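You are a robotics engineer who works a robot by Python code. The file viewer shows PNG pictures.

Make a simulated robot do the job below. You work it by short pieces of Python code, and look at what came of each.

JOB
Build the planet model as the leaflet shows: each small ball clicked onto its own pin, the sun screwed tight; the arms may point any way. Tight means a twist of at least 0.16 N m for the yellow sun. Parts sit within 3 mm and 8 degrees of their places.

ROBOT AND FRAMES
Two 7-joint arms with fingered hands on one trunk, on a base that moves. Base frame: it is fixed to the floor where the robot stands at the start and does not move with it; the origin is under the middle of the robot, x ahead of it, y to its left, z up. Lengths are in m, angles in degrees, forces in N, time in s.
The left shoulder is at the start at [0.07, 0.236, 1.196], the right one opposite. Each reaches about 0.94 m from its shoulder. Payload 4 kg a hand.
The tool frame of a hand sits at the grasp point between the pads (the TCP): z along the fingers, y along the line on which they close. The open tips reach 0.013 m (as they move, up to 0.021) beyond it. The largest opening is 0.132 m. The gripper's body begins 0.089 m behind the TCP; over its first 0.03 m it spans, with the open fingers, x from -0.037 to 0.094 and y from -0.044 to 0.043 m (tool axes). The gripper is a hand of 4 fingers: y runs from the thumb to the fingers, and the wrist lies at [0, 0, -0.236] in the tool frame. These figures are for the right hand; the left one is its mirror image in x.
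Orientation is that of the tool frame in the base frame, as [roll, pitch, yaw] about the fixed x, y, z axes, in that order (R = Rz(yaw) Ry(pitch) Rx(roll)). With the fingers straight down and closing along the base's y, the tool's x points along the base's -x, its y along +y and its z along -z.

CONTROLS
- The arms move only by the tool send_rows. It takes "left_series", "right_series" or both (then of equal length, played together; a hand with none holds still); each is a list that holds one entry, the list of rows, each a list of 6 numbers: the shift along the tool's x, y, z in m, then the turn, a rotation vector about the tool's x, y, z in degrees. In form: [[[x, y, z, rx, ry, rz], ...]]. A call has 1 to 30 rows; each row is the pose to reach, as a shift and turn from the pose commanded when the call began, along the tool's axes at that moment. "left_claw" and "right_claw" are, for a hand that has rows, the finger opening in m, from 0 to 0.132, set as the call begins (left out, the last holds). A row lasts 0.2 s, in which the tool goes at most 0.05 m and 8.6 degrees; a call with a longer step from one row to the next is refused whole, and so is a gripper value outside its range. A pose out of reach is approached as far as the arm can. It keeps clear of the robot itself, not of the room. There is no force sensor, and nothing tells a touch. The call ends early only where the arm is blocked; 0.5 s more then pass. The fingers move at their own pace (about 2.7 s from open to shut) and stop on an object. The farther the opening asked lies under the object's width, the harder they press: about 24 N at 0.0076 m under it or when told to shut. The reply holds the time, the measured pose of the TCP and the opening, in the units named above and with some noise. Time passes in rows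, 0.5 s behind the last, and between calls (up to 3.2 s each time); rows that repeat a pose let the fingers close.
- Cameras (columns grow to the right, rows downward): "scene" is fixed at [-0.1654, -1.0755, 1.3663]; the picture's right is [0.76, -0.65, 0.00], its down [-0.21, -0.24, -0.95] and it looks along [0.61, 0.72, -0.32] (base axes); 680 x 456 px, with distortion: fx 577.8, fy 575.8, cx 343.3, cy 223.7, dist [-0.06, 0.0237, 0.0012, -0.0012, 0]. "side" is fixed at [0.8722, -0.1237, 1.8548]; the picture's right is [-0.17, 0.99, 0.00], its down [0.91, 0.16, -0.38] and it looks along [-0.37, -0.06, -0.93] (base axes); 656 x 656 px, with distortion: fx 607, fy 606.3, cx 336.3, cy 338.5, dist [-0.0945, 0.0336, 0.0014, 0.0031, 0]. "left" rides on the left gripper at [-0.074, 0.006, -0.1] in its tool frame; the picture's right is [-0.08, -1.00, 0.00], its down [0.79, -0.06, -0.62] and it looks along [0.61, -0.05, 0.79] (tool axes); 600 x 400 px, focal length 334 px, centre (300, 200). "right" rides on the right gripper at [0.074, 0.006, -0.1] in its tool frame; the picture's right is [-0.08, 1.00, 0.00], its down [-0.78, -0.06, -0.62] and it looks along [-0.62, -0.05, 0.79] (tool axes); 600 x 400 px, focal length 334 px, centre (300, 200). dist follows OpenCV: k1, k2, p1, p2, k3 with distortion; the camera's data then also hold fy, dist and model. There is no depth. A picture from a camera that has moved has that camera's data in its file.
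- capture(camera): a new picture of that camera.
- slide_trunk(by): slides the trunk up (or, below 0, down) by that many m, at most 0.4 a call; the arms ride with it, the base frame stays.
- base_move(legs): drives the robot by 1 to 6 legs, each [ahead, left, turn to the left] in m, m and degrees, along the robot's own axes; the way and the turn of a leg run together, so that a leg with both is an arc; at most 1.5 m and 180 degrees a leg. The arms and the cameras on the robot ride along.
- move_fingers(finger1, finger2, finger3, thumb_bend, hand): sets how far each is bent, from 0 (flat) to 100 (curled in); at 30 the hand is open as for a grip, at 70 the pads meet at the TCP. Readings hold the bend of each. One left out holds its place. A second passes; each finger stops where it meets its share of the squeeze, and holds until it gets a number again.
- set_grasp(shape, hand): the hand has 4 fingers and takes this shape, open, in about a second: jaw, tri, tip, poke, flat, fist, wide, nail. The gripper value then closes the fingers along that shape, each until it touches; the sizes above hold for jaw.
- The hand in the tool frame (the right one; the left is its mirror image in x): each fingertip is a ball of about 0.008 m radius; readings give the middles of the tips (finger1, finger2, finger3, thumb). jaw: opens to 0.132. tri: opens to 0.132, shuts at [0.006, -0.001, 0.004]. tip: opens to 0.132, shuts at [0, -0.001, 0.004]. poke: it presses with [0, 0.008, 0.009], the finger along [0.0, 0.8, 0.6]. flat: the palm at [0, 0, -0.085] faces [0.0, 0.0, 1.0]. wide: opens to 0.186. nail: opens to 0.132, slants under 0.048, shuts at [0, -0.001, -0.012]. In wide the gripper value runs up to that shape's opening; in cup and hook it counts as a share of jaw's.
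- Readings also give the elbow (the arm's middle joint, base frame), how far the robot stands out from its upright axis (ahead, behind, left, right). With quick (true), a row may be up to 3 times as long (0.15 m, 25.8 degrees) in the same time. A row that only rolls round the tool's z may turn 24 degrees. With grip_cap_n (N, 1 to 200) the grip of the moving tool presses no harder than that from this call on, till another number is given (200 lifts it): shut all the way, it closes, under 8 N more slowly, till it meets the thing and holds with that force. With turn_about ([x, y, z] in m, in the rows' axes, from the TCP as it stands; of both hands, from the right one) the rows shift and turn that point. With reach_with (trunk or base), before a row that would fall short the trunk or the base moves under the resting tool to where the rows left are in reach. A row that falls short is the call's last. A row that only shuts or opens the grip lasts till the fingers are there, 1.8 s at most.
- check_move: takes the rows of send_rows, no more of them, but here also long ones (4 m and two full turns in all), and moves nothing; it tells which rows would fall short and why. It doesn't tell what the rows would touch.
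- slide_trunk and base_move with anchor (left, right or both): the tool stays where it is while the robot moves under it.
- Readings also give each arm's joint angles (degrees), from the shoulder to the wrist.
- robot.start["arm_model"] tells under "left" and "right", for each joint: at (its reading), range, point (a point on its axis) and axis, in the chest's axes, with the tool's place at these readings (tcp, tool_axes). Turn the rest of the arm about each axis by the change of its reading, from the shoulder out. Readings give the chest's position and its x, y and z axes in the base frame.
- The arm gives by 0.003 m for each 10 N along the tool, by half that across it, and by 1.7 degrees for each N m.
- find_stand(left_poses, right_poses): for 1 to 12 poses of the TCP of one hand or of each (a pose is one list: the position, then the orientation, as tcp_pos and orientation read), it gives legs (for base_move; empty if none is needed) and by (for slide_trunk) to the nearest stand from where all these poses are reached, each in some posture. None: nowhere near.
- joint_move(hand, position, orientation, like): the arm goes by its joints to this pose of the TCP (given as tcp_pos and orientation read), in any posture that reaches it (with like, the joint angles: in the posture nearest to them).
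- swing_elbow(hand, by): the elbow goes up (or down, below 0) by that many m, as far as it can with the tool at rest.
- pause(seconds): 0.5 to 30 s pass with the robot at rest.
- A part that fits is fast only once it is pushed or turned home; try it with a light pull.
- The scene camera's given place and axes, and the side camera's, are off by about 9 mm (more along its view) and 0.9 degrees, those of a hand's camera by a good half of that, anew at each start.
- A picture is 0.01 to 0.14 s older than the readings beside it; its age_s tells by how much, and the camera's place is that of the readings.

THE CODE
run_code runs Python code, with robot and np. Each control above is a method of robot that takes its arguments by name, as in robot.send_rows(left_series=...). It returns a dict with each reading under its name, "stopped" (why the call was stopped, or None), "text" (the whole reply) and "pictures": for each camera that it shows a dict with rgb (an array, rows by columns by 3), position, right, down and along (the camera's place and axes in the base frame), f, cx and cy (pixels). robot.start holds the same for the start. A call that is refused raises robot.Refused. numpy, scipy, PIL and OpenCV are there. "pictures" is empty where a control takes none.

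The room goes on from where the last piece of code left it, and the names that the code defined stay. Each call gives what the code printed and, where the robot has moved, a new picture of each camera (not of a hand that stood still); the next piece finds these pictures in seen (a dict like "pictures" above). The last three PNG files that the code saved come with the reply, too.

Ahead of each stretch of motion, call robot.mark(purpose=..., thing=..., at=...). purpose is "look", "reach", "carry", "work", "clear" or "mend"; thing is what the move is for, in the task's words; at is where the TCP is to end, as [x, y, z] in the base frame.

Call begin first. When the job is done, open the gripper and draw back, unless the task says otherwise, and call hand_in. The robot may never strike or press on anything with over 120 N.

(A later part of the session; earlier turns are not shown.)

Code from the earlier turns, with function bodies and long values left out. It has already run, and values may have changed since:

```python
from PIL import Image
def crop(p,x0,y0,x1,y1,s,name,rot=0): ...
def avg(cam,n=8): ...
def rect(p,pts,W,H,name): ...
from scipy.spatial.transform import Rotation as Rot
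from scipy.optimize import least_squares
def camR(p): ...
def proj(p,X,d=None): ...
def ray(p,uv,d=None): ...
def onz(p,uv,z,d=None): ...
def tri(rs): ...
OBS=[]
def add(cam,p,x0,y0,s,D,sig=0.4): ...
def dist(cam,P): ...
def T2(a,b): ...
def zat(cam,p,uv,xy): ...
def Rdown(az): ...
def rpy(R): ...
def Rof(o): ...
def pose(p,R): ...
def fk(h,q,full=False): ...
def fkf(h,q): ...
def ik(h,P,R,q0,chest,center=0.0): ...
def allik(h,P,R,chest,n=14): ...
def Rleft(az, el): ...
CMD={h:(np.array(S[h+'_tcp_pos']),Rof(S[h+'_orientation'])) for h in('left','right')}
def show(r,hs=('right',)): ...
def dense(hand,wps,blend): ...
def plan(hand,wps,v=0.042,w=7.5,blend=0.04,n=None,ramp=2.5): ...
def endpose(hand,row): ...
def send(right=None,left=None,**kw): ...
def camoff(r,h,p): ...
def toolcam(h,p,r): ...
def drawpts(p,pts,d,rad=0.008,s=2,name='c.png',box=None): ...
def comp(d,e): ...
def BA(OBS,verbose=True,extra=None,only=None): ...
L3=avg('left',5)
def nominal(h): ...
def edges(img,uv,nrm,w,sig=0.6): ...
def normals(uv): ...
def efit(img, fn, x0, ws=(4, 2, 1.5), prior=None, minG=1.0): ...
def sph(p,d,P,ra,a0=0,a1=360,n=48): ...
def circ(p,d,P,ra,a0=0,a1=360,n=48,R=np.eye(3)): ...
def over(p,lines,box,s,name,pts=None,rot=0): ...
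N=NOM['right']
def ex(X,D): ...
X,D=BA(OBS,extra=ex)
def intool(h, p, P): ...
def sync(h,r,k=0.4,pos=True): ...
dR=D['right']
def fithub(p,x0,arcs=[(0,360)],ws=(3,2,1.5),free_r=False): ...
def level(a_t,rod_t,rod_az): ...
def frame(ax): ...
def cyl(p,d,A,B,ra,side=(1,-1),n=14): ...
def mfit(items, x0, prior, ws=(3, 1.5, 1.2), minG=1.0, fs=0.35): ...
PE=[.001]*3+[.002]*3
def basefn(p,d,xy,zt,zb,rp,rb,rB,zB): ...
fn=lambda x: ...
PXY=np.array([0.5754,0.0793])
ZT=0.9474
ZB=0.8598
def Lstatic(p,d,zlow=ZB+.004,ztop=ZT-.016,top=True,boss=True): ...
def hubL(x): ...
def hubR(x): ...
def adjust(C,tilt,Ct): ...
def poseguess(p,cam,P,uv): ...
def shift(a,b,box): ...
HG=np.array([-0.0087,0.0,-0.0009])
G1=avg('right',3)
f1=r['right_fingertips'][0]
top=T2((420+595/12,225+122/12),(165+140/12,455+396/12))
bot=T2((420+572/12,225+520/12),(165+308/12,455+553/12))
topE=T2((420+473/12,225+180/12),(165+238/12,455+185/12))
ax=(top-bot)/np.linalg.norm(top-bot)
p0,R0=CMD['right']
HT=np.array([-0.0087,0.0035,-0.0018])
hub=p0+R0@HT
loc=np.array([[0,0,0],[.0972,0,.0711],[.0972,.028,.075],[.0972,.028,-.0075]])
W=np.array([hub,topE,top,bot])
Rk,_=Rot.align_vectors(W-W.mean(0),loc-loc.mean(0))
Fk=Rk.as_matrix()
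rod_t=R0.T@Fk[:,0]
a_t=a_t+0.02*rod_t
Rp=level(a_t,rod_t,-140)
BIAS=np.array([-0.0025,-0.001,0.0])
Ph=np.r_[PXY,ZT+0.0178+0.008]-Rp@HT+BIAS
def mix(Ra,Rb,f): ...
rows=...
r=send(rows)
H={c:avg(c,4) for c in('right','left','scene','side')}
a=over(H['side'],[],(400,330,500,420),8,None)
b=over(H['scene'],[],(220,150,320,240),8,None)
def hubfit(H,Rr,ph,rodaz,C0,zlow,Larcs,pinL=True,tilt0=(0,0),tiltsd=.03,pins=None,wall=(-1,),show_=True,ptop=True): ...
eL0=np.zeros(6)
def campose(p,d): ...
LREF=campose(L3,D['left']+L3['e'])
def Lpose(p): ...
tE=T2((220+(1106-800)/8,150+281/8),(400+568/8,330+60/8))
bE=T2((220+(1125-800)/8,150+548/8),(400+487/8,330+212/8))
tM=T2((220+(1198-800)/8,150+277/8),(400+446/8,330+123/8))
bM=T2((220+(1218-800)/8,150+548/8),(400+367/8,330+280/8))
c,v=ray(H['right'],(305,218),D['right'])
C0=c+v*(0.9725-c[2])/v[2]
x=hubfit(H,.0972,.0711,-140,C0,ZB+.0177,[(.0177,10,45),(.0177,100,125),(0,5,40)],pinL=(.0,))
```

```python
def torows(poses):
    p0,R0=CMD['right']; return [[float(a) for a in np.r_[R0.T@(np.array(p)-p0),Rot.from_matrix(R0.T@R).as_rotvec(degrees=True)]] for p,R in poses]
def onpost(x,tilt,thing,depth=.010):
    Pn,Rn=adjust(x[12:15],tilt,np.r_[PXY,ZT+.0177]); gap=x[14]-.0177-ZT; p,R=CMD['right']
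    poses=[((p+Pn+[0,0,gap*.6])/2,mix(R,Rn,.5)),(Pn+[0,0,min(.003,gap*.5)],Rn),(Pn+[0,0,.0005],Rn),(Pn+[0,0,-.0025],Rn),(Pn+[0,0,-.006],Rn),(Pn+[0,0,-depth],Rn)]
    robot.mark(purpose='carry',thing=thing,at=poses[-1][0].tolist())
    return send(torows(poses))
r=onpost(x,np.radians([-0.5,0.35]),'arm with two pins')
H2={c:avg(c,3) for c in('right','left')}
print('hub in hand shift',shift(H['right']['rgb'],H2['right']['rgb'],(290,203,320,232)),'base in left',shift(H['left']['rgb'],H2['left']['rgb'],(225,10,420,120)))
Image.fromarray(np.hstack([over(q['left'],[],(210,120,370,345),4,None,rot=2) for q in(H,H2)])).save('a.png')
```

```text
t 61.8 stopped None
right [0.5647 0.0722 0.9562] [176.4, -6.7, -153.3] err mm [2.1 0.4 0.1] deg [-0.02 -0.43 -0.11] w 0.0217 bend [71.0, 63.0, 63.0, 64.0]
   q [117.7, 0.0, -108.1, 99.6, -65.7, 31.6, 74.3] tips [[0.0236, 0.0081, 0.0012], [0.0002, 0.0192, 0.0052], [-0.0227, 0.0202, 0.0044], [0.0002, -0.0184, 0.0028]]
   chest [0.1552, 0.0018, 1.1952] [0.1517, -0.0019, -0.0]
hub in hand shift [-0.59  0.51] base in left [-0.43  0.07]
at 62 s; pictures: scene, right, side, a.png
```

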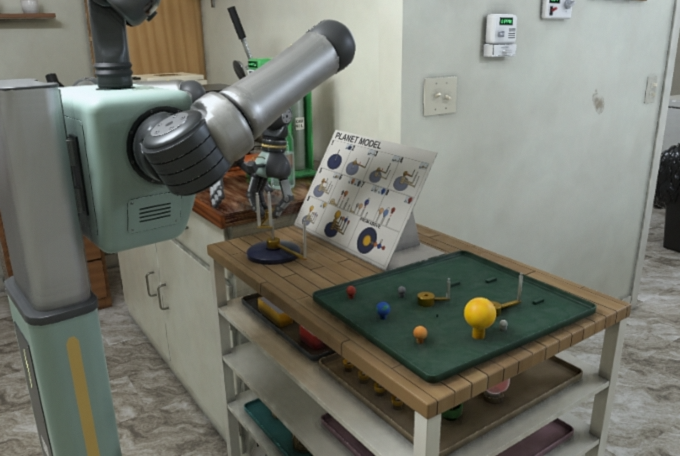

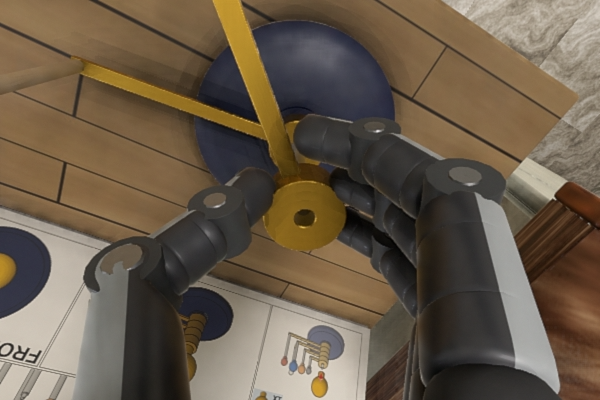

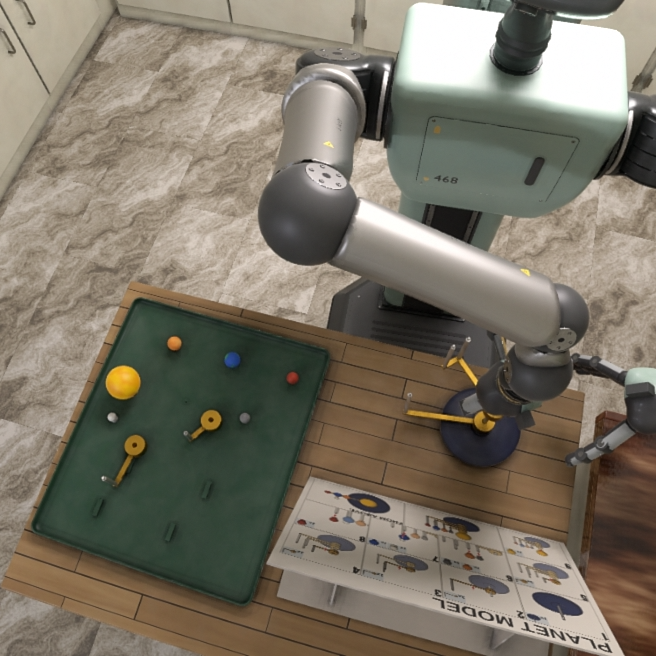

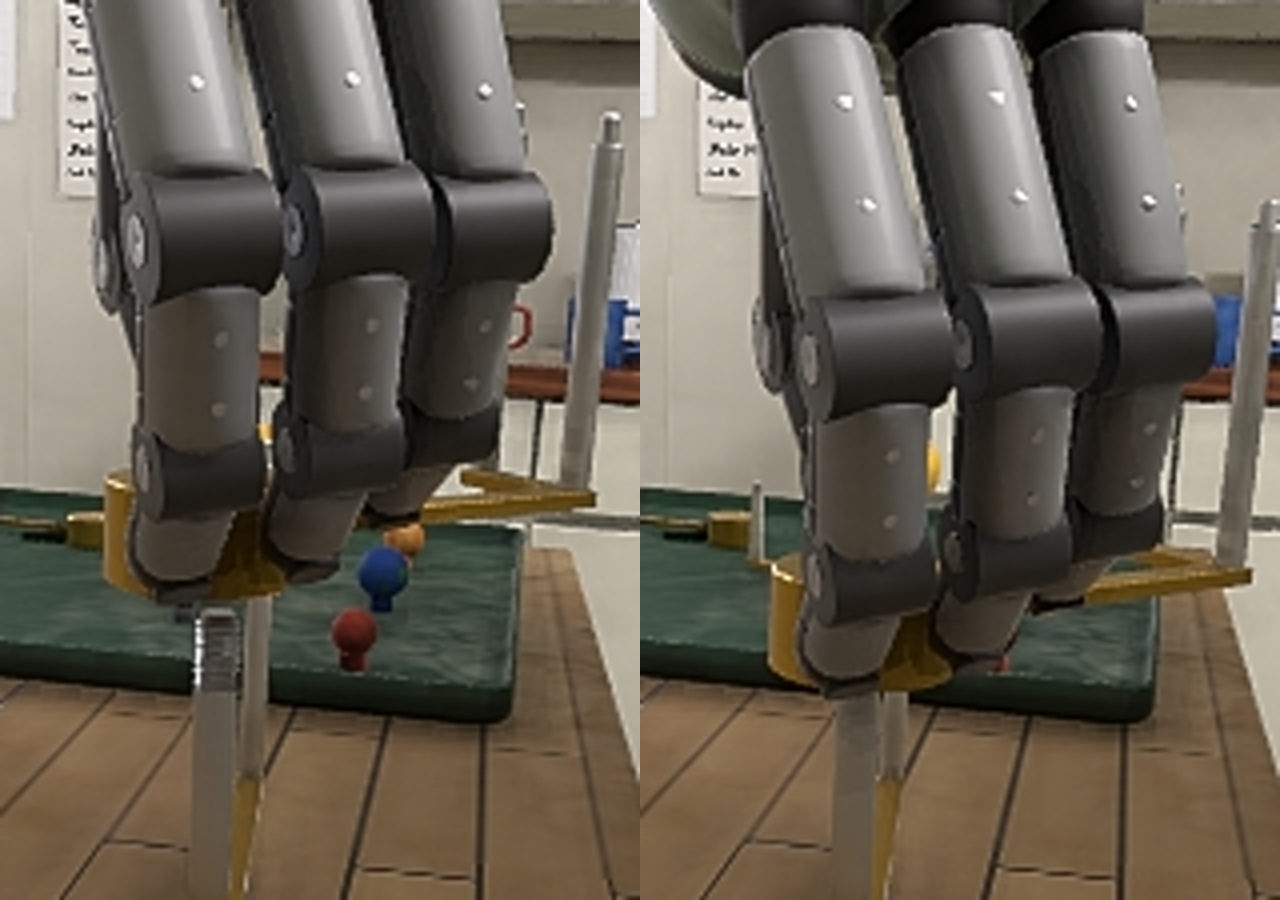

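```python
def slide(n,thing):
    p,R=CMD['right']; Pd=p+[0,0,(ZB+n*.0178-.0004)-(ZT+.0177-.010)]
    robot.mark(purpose='carry',thing=thing,at=Pd.tolist())
    r=send(plan('right',[(Pd,R)],v=.012,ramp=2.5))
    H3={c:avg(c,3) for c in('right','left')}; d=D['left']+Lpose(H3['left'])
    print('base in left',shift(L3['rgb'],H3['left']['rgb'],(225,0,420,45)))
    over(H3['left'],[circ(H3['left'],d,np.r_[PXY,ZB+k*.0178],.0169,-20,200) for k in range(n+1)],(245,30,395,210),6,'a.png',rot=2)
    return r
r=slide(2,'arm with two pins')
```

```text
t 63.5 stopped None
right [0.5648 0.0723 0.8967] [176.4, -6.7, -153.3] err mm [2.2 0.5 0.7] deg [-0.02 -0.43 -0.11] w 0.0216 bend [71.0, 64.0, 63.0, 64.0]
   q [112.0, -1.5, -112.2, 99.0, -62.4, 25.5, 74.5] tips [[0.0236, 0.0081, 0.0012], [0.0001, 0.0183, 0.0042], [-0.0224, 0.0188, 0.0035], [0.0, -0.0194, 0.0031]]
   chest [0.155, 0.0021, 1.1952] [0.1516, -0.0019, -0.0]
base in left [ 0.47 -0.95]
at 64 s; pictures: scene, right, side, a.png
```

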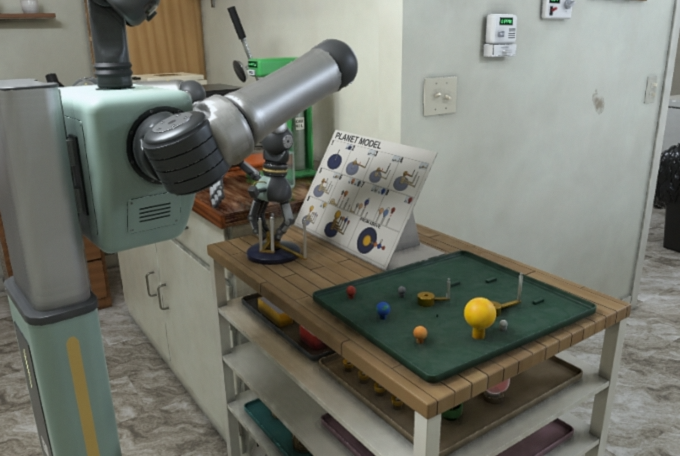

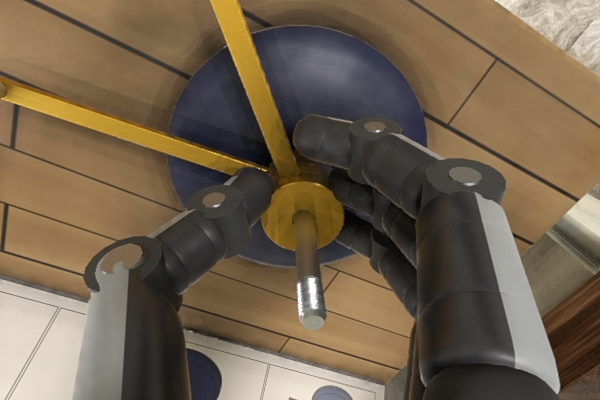

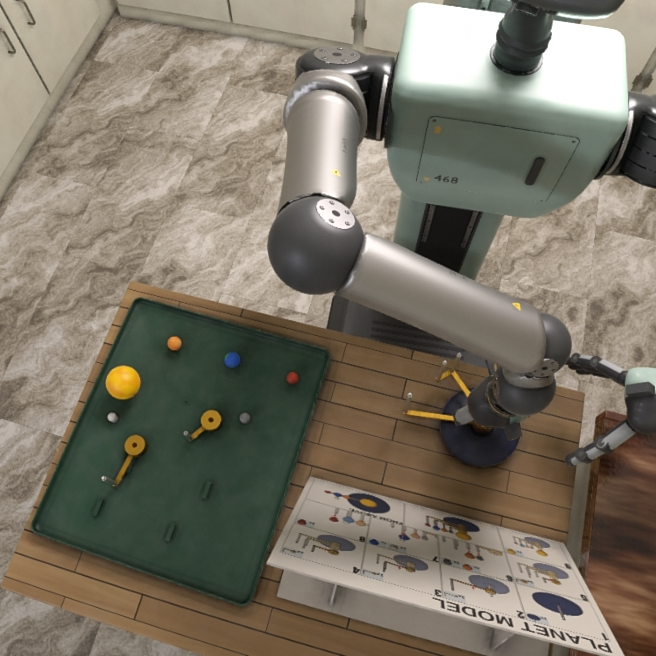

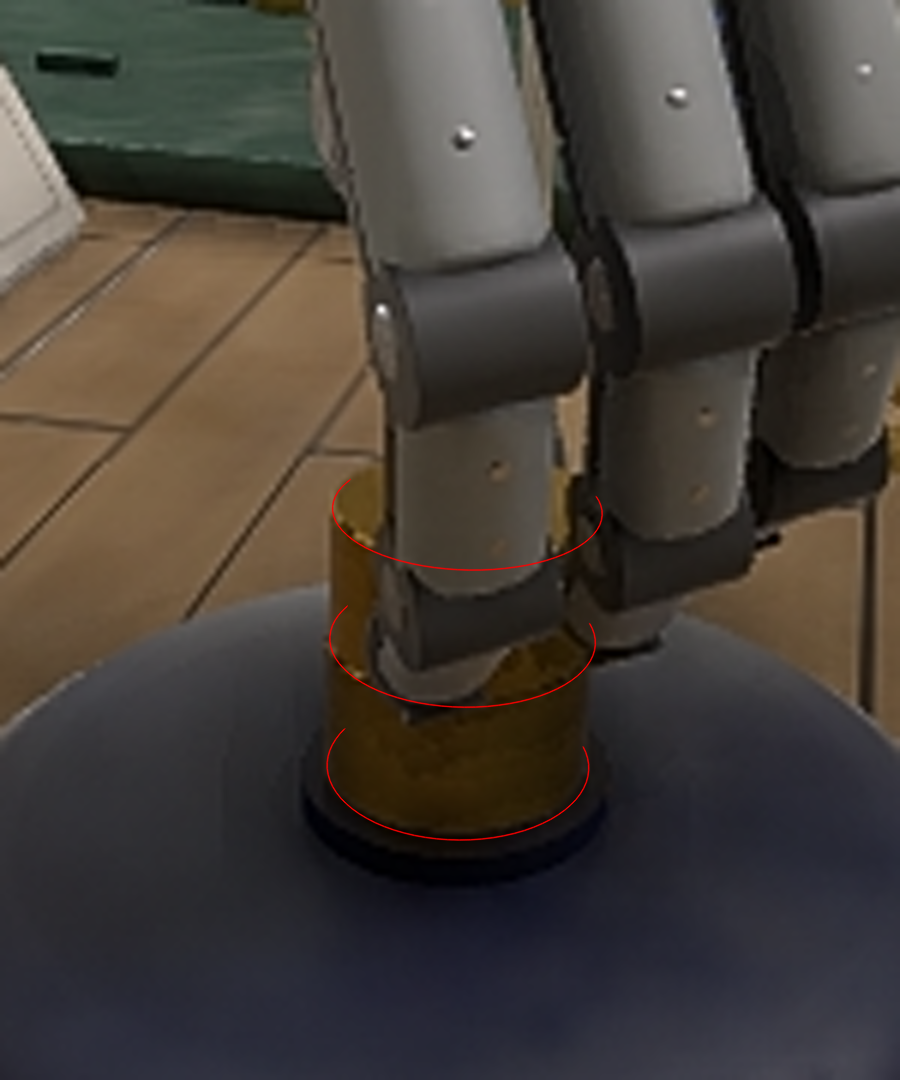

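```python
p,R=CMD['right']
robot.mark(purpose='clear',thing='arm with two pins',at=(p+[0,0,.11]).tolist())
r=send([[0.]*6],right_claw=0.052)
Rg=Rdown(-26); Pg=X['h2']-Rg@HG+[0,0.0005,-0.0003]
rows=plan('right',[(p+[0,0,.12],R),(Pg+[-0.005,0.02,.125],Rg),(Pg+[0,0,.05],Rg),(Pg,Rg)],v=0.044,w=8,blend=[.035,.05,.02],ramp=3)
print(len(rows),robot.check_move(right_series=[rows])['text'])
robot.mark(purpose='reach',thing='third arm',at=Pg.tolist())
r=send(rows)
G={c:avg(c,3) for c in('right','left')}
x,e,res,L=fithub(G['right'],onz(N,(299,214),0.001,dR),ws=(6,3,1.5)); print(x,res,proj(N,x,dR))
over(G['right'],L,(170,0,450,280),4,'a.png')
d=D['left']+Lpose(G['left'])
over(G['left'],Lstatic(G['left'],d,zlow=ZB+.04),(205,20,425,260),5,'b.png',rot=2)
print('table',shift(L3['rgb'],G['left']['rgb'],(340,115,380,160)),'post',shift(L3['rgb'],G['left']['rgb'],(308,172,322,197)),'base',shift(L3['rgb'],G['left']['rgb'],(225,0,420,45)))
```

```text
t 65.3 stopped None
right [0.5649 0.0713 0.8958] [176.4, -6.8, -153.3] err mm [ 2.3 -0.5 -0.2] deg [-0.06 -0.34 -0.11] w 0.052 bend [55.0, 54.0, 54.0, 54.0]
   q [111.9, -1.6, -112.3, 98.9, -62.4, 25.5, 74.5] tips [[0.0233, 0.033, 0.0049], [0.0001, 0.0335, 0.0056], [-0.0227, 0.0339, 0.0052], [0.0003, -0.0351, 0.0035]]
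   chest [0.1548, 0.0017, 1.1951] [0.1516, -0.0019, -0.0]
24 every row is in reach
right fingertips at the last pose, as now bent (base frame): [[0.723, -0.528, 0.856], [0.702, -0.519, 0.856], [0.682, -0.509, 0.856], [0.733, -0.457, 0.858]]
t 71.0 stopped None
right [ 0.7186 -0.4877  0.8616] [179.8, -0.1, -26.2] err mm [ 2.3 -0.3  0.5] deg [-0.22 -0.   -0.2 ] w 0.0522 bend [54.0, 54.0, 54.0, 54.0]
   q [112.6, 52.7, -133.7, 75.6, -68.4, 18.9, -132.5] tips [[0.0237, 0.0337, 0.005], [0.0001, 0.0335, 0.0056], [-0.0227, 0.0339, 0.0052], [0.0003, -0.0351, 0.0035]]
   chest [0.1553, 0.001, 1.193] [0.1516, -0.0019, -0.0]
[-0.0117  0.001   0.0005] 0.27477689237176794 [[302.6499 215.7579]]
table [ 0.74 -0.94] post [ 0.85 -0.92] base [ 1.01 -2.89]
at 71 s; pictures: scene, right, side, a.png, b.png
```

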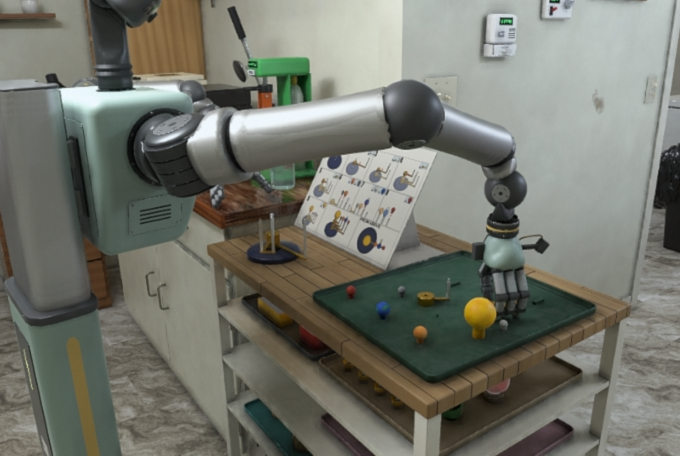

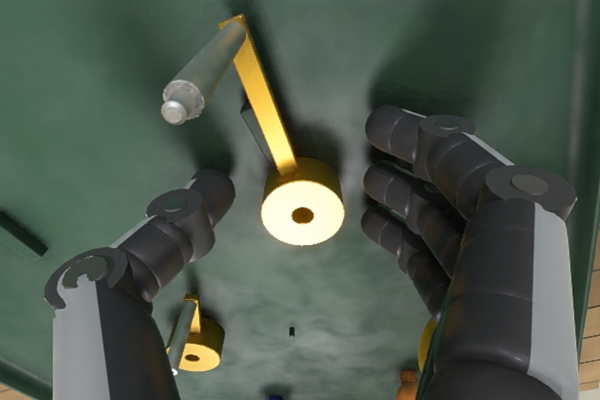

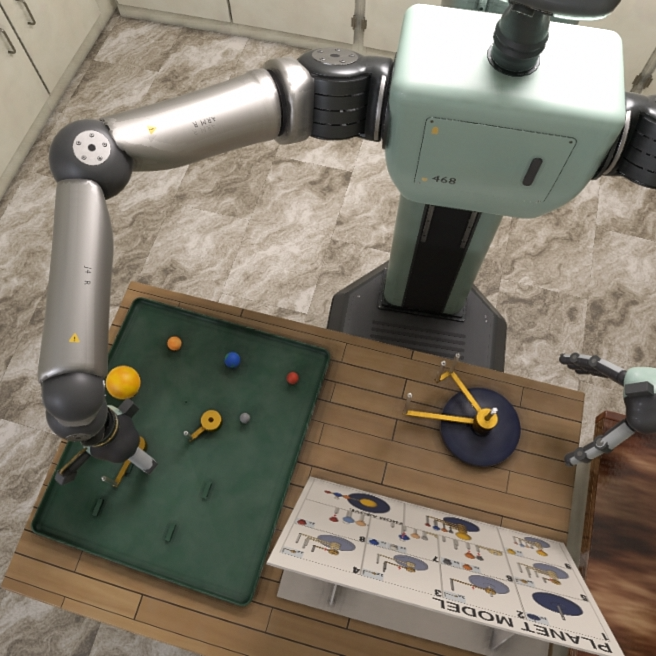

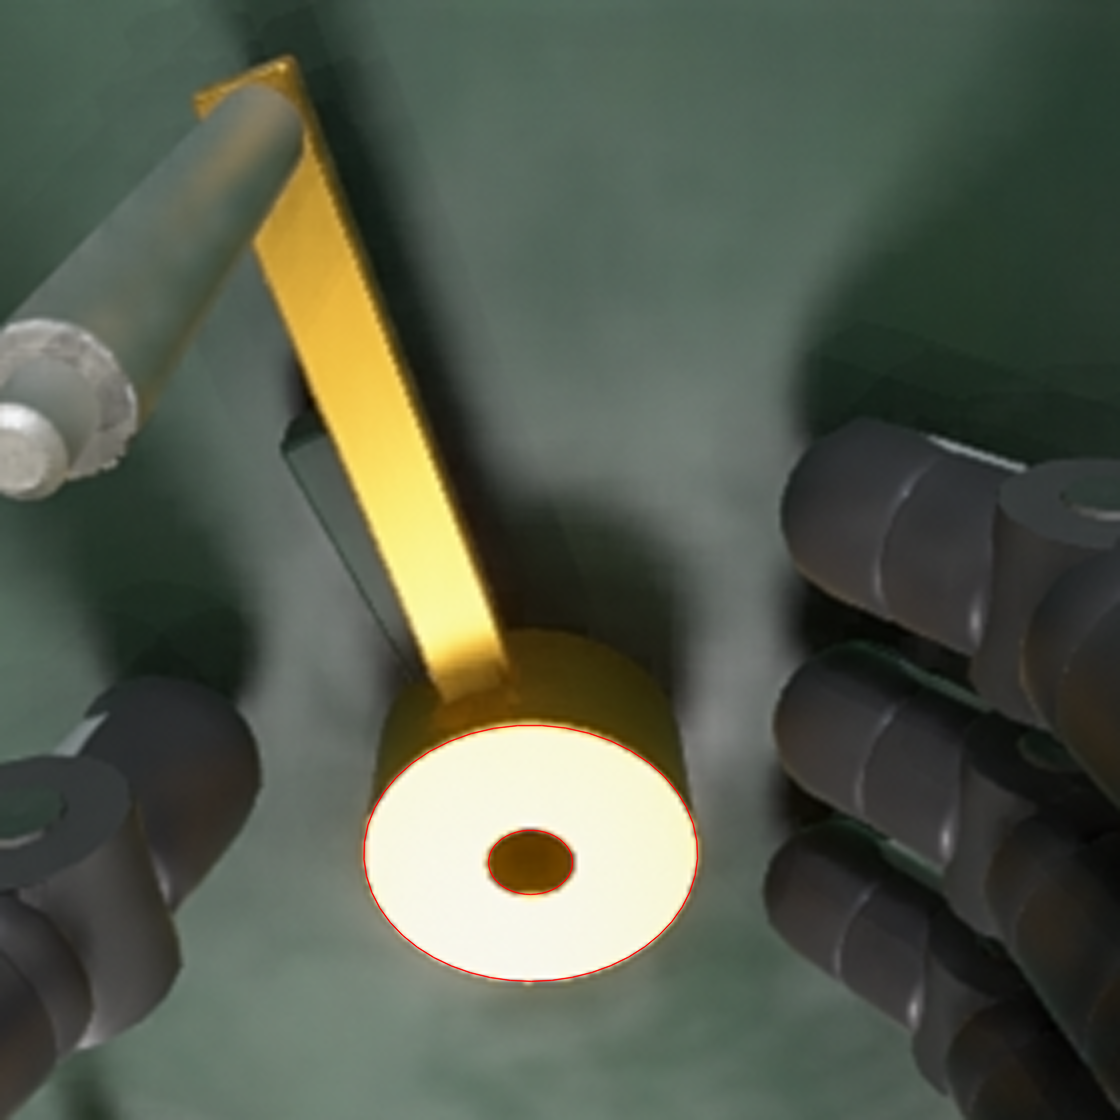

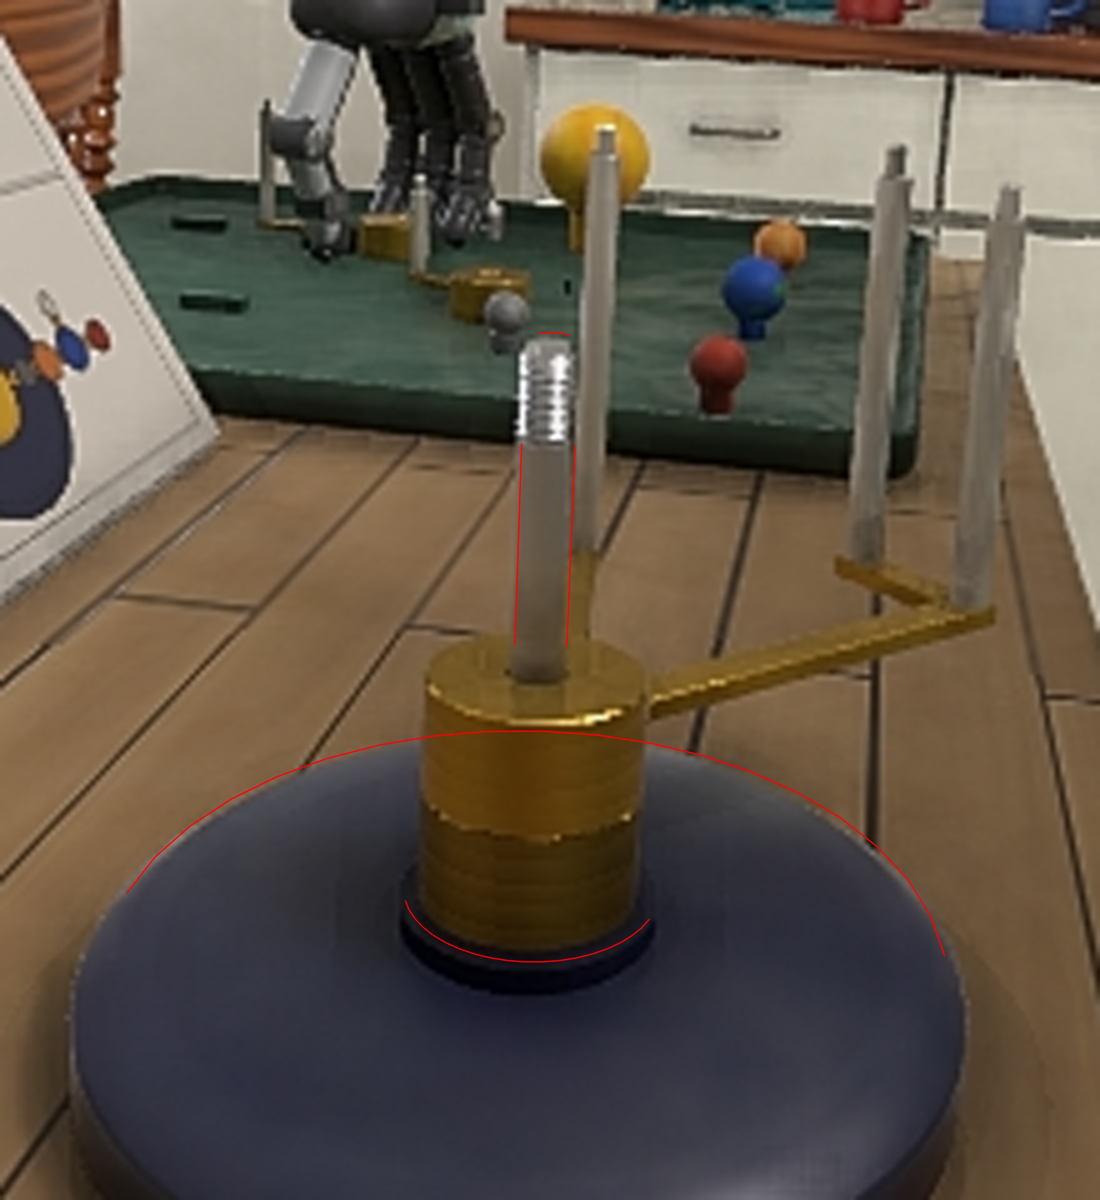

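```python
# refresh the left camera's resting pose on the static features
pl=G['left']; e0=Lpose(pl)
xx,sd,E=mfit([(pl,lambda e:Lstatic(pl,D['left']+e,zlow=ZB+.04))],e0,[.0007]*3+[.0015]*3); LREF=campose(pl,D['left']+xx); print((xx-e0)*1000)
GV=G['right']; OBS.append(('right',GV,'h2',proj(N,x,dR)[0],0.3))
r=send([[0.]*6]*6,right_claw=0.012)
if r['right_fingertips'][0][2]<0.003:
    p0,R0=CMD['right']; HT=np.array([-0.0087,0.0035,-0.0018])
    Rp=level([0.065,0.06,-1],[0.97,-0.233,0],0); BIAS=np.array([-0.0045,0,0.001])
    Ph=np.r_[PXY,ZT+0.0178+0.008]-Rp@HT+BIAS
    rows=plan('right',[(p0+[0,0,.03],R0),(p0+[-0.01,0.015,.14],R0),(np.array([0.62,-0.2,1.02]),mix(R0,Rp,.6)),(Ph+[0,-0.005,0.045],Rp),(Ph,Rp)],v=0.04,blend=[.02,.06,.08,.035],ramp=3.5)
    print(len(rows),robot.check_move(right_series=[rows])['text'])
    robot.mark(purpose='carry',thing='third arm',at=Ph.tolist())
    r=send(rows)
    H={c:avg(c,4) for c in('right','left','scene','side')}
    crop(H['left'],220,60,460,400,4,'a.png',2)
    crop(H['right'],130,0,420,290,4,'b.png')
```

```text
[-0.2116  0.6945  0.885  -1.0621 -0.322  -0.1151]
t 73.2 stopped None
right [ 0.7186 -0.4877  0.8613] [179.7, -0.1, -26.2] err mm [ 2.3 -0.3  0.2] deg [-0.31  0.04 -0.2 ] w 0.0241 bend [70.0, 62.0, 63.0, 63.0]
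   q [112.5, 52.6, -133.7, 75.6, -68.4, 18.9, -132.5] tips [[0.0231, 0.0104, 0.0011], [0.0008, 0.0216, 0.0045], [-0.0232, 0.02, 0.005], [0.0003, -0.0191, 0.002]]
   chest [0.1554, 0.0009, 1.193] [0.1516, -0.0019, -0.0]
22 every row is in reach
right fingertips at the last pose, as now bent (base frame): [[0.602, 0.065, 0.972], [0.578, 0.059, 0.968], [0.555, 0.066, 0.967], [0.587, 0.098, 0.969]]
t 78.6 stopped None
right [0.5815 0.0805 0.971 ] [176.3, -3.8, -13.7] err mm [ 1.2 -0.  -1.8] deg [-0.28 -0.02 -0.22] w 0.0214 bend [71.0, 63.0, 63.0, 64.0]
   q [123.2, -6.0, -108.7, 99.2, -68.1, 27.3, -62.1] tips [[0.0236, 0.0062, 0.0008], [-0.0003, 0.0194, 0.0055], [-0.023, 0.0193, 0.0047], [-0.0002, -0.0192, 0.003]]
   chest [0.1537, 0.002, 1.1957] [0.1516, -0.0019, -0.0]
at 79 s; pictures: scene, right, side, a.png, b.png
```

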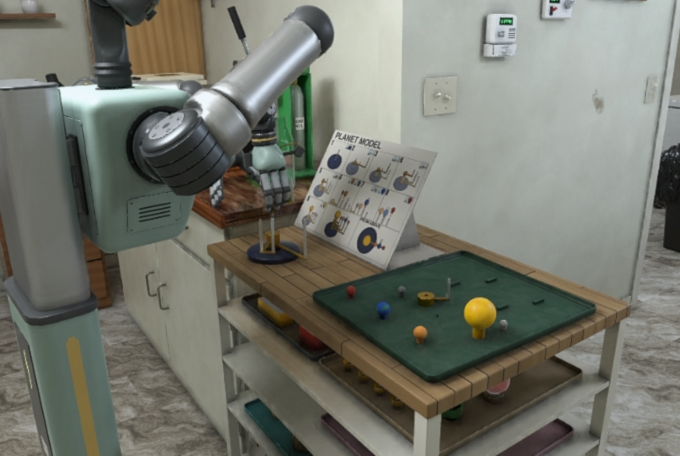

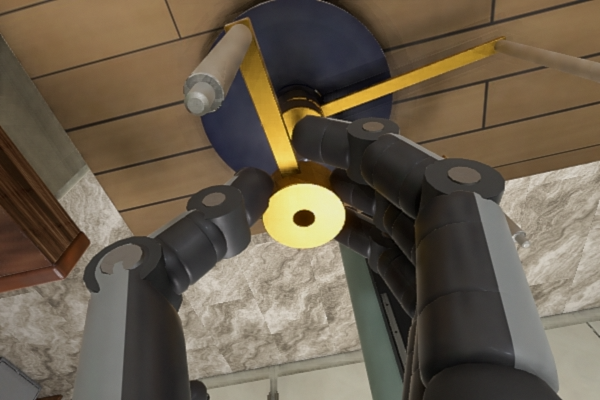

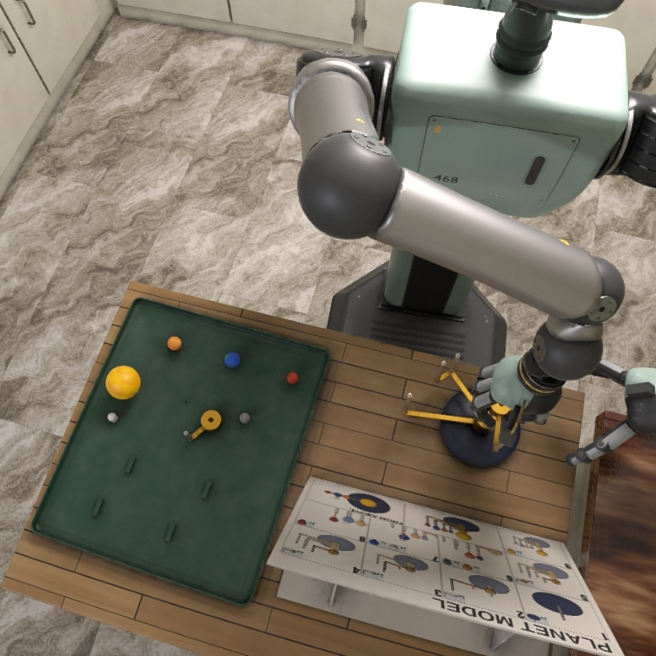

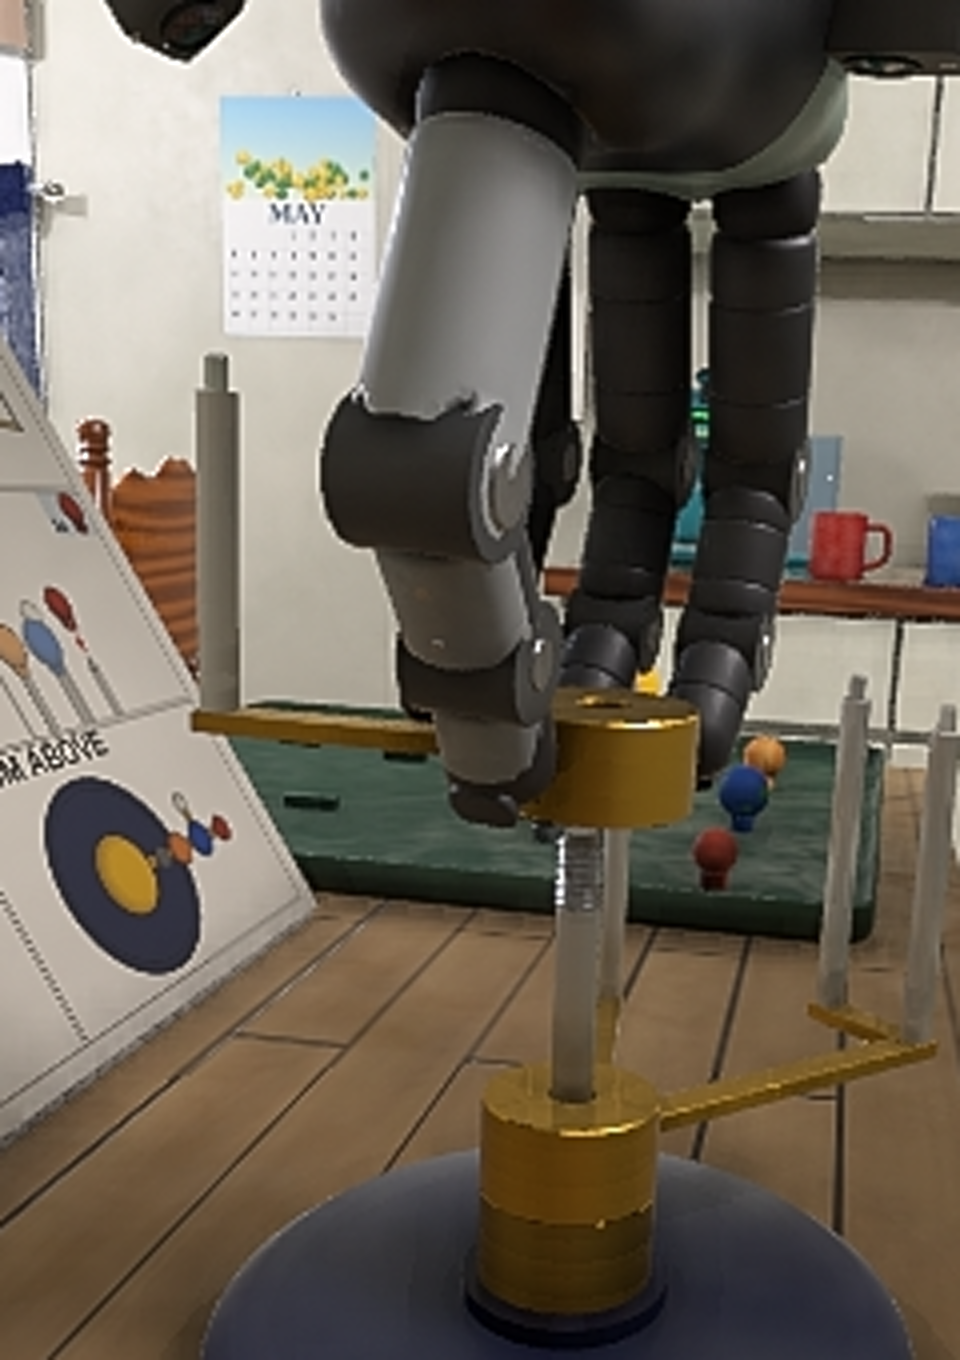

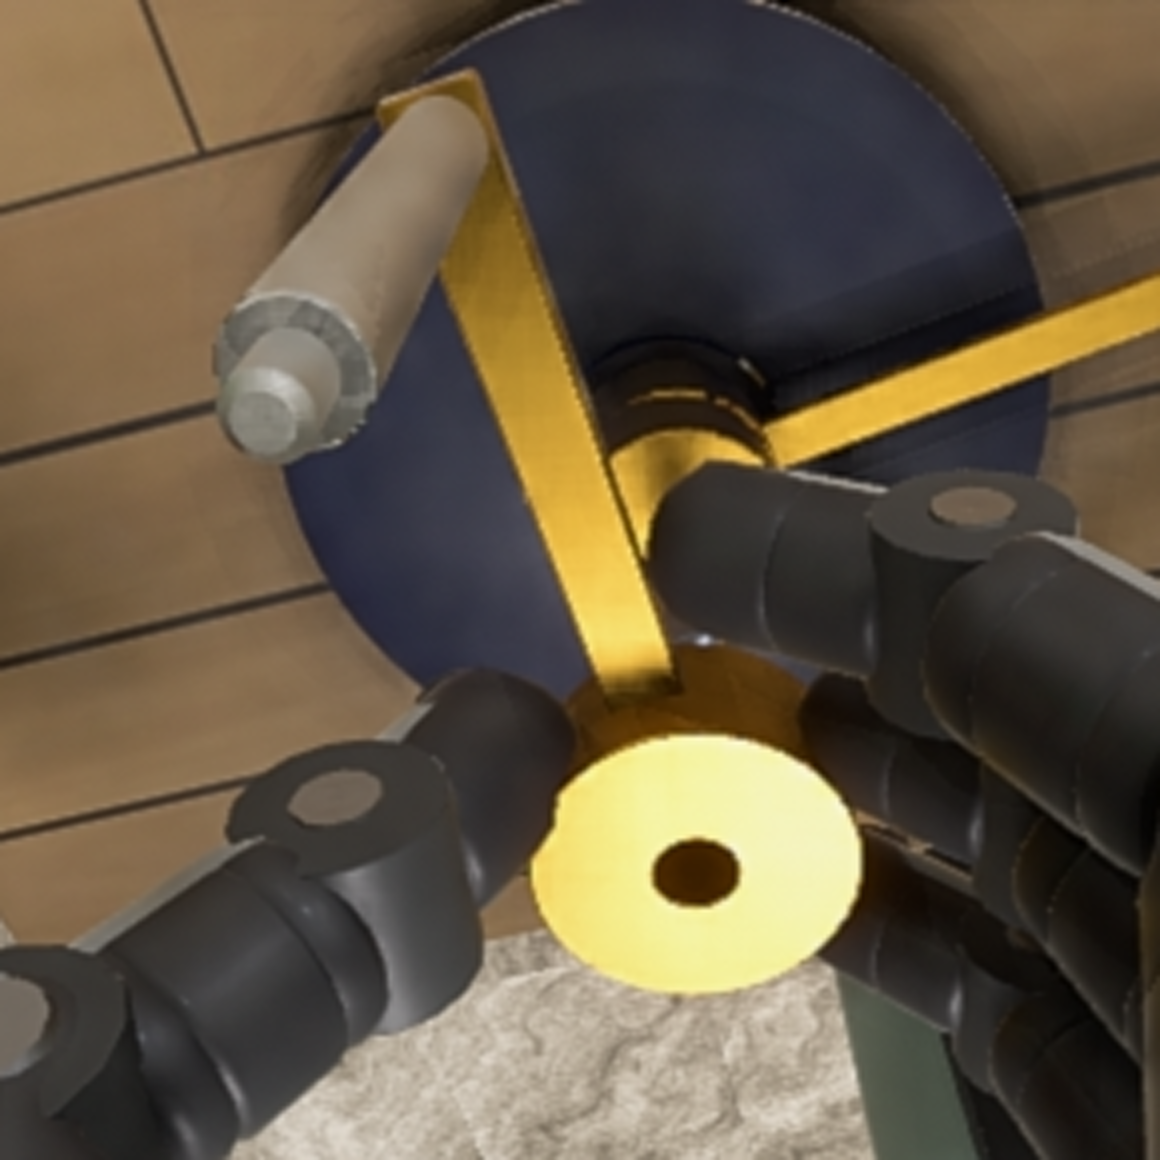

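```python
def hubfit2(H,Rr,ph,uvhole,uvtipR,uvtipL,zlow,Larcs,wall,pinlow=0.0,ptop=False,zc=0.971):
    pL,pR=H['left'],H['right']; caz=np.degrees(np.arctan2(CMD['right'][1][1,0],CMD['right'][1][0,0]))
    dL=D['left']+Lpose(pL); c,v=ray(pR,uvhole,D['right']); C0=c+v*(zc-c[2])/v[2]
    T=tri([ray(pR,uvtipR,D['right']),ray(pL,uvtipL,dL)]); print('C0',C0,'tip',T,T-C0)
    def geo(x):
        C=x[12:15]; F=frame([x[15],x[16],1]); return C,F,F[:,2],C+F@np.array([x[18]*np.cos(x[17]),x[18]*np.sin(x[17]),0])
    x0=np.r_[Lpose(pL),np.zeros(6),C0,0,0,np.arctan2(*(T-C0)[[1,0]]),Rr,ph]
    pri=np.array([.0003]*3+[.001]*3+PE+[.003]*3+[.05]*2+[.05,.0004,.0004])
    def f0(x):
        C,F,a,B=geo(x); return np.r_[(proj(pR,[C,B+a*x[19]],D['right']+x[6:12])-[uvhole,uvtipR]).ravel()/.5,(proj(pL,B+a*x[19],D['left']+x[:6])-uvtipL).ravel()/.5,(x-x0)/pri]
    x1=least_squares(f0,x0,x_scale=pri).x; x0[12:18]=x1[12:18]
    def fL(x):
        d=D['left']+x[:6]; C,F,a,B=geo(x)
        L=cyl(pL,d,np.r_[PXY,zlow+.003],np.r_[PXY,ZT-.016],.0039)+[circ(pL,d,np.r_[PXY,.853],.0643,a0,a1,10) for a0,a1 in((-180,-120),(-60,0))]+[circ(pL,d,np.r_[PXY,ZB],.0198,40,140,14)]
        if ptop: L+=[circ(pL,d,np.r_[PXY,ZT],.0034,-130,-50,8)]
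        L+=cyl(pL,d,C-a*.016,C-a*.002,.017,side=wall,n=10)
        for dz,a0,a1 in Larcs: L+=[circ(pL,d,C-a*dz,.0169,a0,a1,max(4,int((a1-a0)/7)),F)]
        L+=cyl(pL,d,B+a*pinlow,B+a*(x[19]-.008),.0037)+[circ(pL,d,B+a*x[19],.0013,-150,-30,5,F)]
        return L
    def fR(x):
        d=D['right']+x[6:12]; C,F,a,B=geo(x)
        return [circ(pR,d,C,.0169,caz-25,caz+45,12,F),circ(pR,d,C,.0169,caz+125,caz+290,30,F),circ(pR,d,C,.0043,0,360,20,F),circ(pR,d,np.r_[PXY,.8493],.0676,caz-75,caz+15,24),circ(pR,d,np.r_[PXY,.8493],.0676,caz+95,caz+130,10),circ(pR,d,C-a*.0177,.0169,caz-45,caz-5,8,F),circ(pR,d,np.r_[PXY,zlow],.0169,caz-30,caz+40,10),circ(pR,d,B+a*(x[19]-.006),.0037,caz-100,caz+100,16,F)]+cyl(pR,d,B-a*.002,B+a*(x[19]-.012),.0037,n=8)
    x,sd,E=mfit([(pL,fL),(pR,fR)],x0,pri,ws=(5,3,1.5,1.2))
    a=frame([x[15],x[16],1])[:,2]
    print('hub',x[12:15],'top off mm',(x[12:14]-PXY)*1000,'bottom off',(x[12:14]-a[:2]*.0177-PXY)*1000,'gap',(x[14]-.0177-ZT)*1000,'sd',sd[12:15]*1000,'tilt',np.degrees(x[15:17]),np.degrees(sd[15:17]),'az',np.degrees(x[17]),x[18:],'eR',x[6:9]*1000)
    over(pL,fL(x),(250,110,430,330),5,'a.png',E[0],2); over(pR,fR(x),(150,0,410,260),4,'b.png',E[1])
    return x
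x=hubfit2(H,.069,.0530,(304.2,218.3),(196,105.5),(460-216/4,400-355/4),ZB+2*.0178,[(.0177,75,170),(0,80,175)],(1,))
```

```text
C0 [0.5696 0.0814 0.971 ] tip [0.6382 0.0817 1.0271] [0.0686 0.0003 0.0561]
hub [0.5718 0.083  0.9714] top off mm [-3.6307  3.7245] bottom off [-2.9665  3.2318] gap 6.254511051539735 sd [0.1616 0.2408 0.1876] tilt [-2.1524  1.5968] [0.1857 0.2618] az -1.103825831863727 [0.069  0.0526] eR [-1.6241 -1.2727 -0.7111]
at 79 s; pictures: a.png, b.png
```

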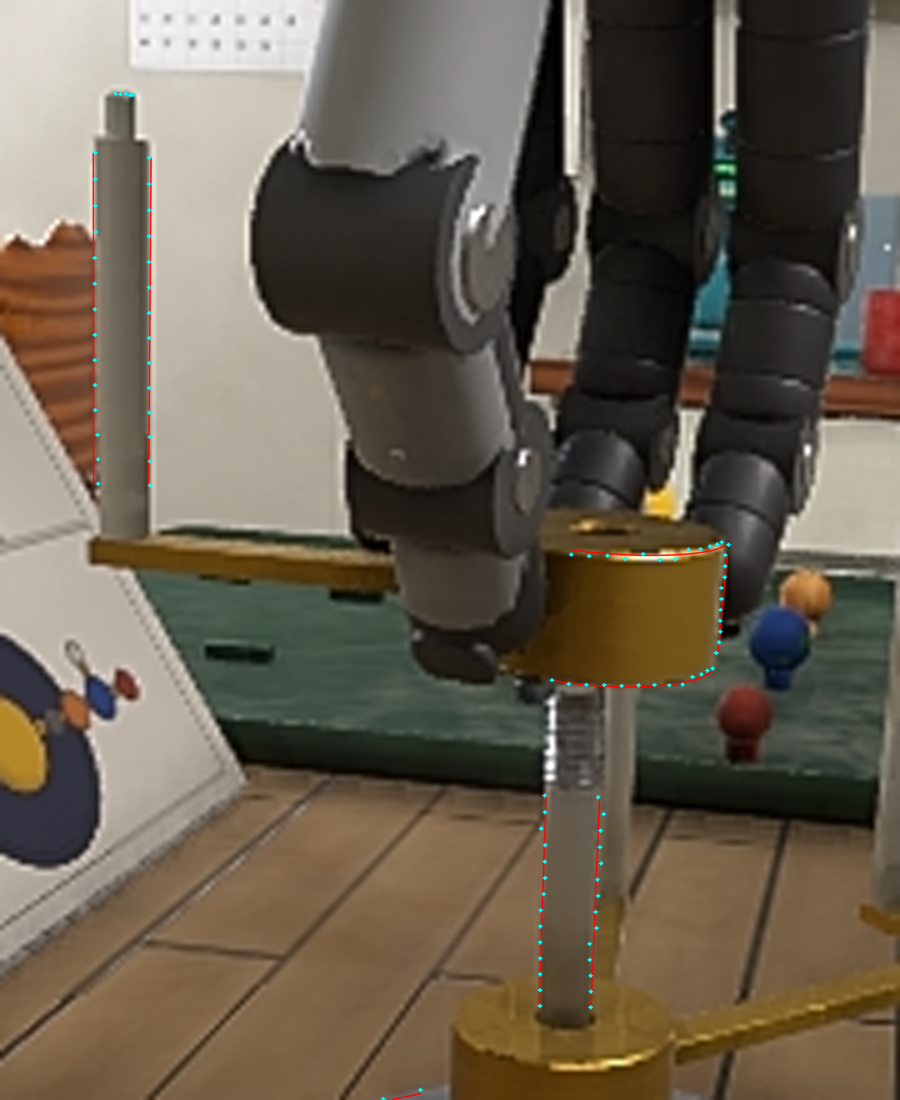

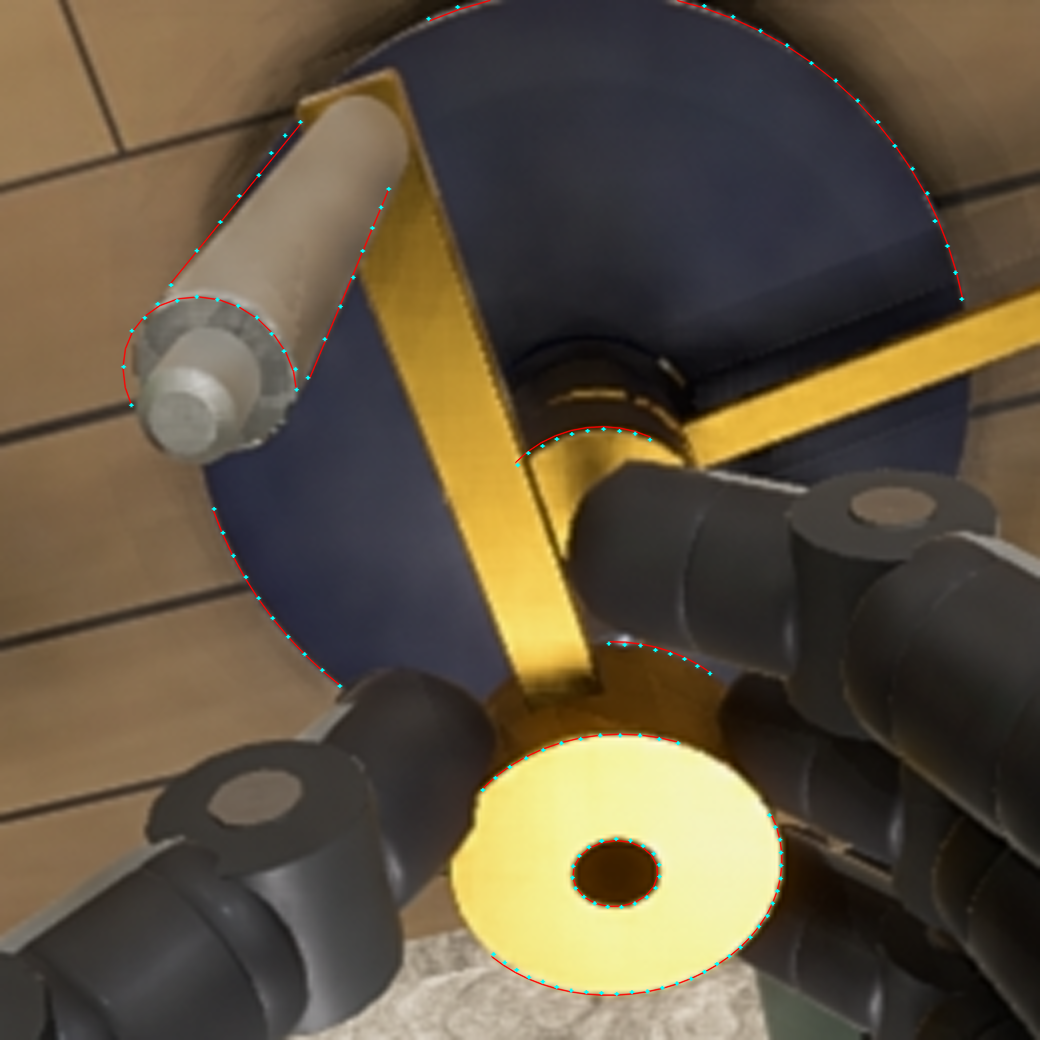

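```python
r=onpost(x,x[15:17],'third arm')
H2={c:avg(c,3) for c in('right','left')}
sh=shift(H['right']['rgb'],H2['right']['rgb'],(290,203,320,232))
print('hub in hand shift',sh,'base in left',shift(H['left']['rgb'],H2['left']['rgb'],(225,10,420,120)))
Image.fromarray(np.hstack([over(q['left'],[],(260,120,420,345),4,None,rot=2) for q in(H,H2)])).save('b.png')
if sh is not None and np.abs(sh).max()<2.0: r=slide(3,'third arm')
```

```text
t 80.1 stopped None
right [0.5861 0.076  0.9555] [177.4, -1.2, -13.7] err mm [ 2.2 -0.8 -0.6] deg [-0.2   0.1  -0.16] w 0.0213 bend [71.0, 63.0, 64.0, 64.0]
   q [120.6, -4.0, -109.9, 99.1, -66.3, 26.6, -63.6] tips [[0.0236, 0.0062, 0.0008], [-0.0003, 0.0194, 0.0055], [-0.023, 0.0193, 0.0047], [-0.0002, -0.0192, 0.003]]
   chest [0.1538, 0.0023, 1.1957] [0.1516, -0.0019, -0.0]
hub in hand shift [-0.63  0.22] base in left [-0.01  0.11]
t 81.6 stopped None
right [0.5853 0.0761 0.914 ] [177.5, -1.2, -13.9] err mm [ 1.4 -0.7  0.2] deg [-0.1   0.07 -0.36] w 0.0209 bend [71.0, 63.0, 64.0, 64.0]
   q [116.3, -5.1, -112.6, 99.0, -64.2, 22.0, -62.8] tips [[0.0236, 0.0062, 0.0008], [0.0002, 0.0197, 0.0045], [-0.023, 0.0193, 0.0047], [-0.0002, -0.0192, 0.003]]
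   chest [0.1538, 0.0024, 1.1957] [0.1516, -0.0019, -0.0]
base in left [ 0.03 -0.36]
at 82 s; pictures: scene, right, side, b.png, a.png
```

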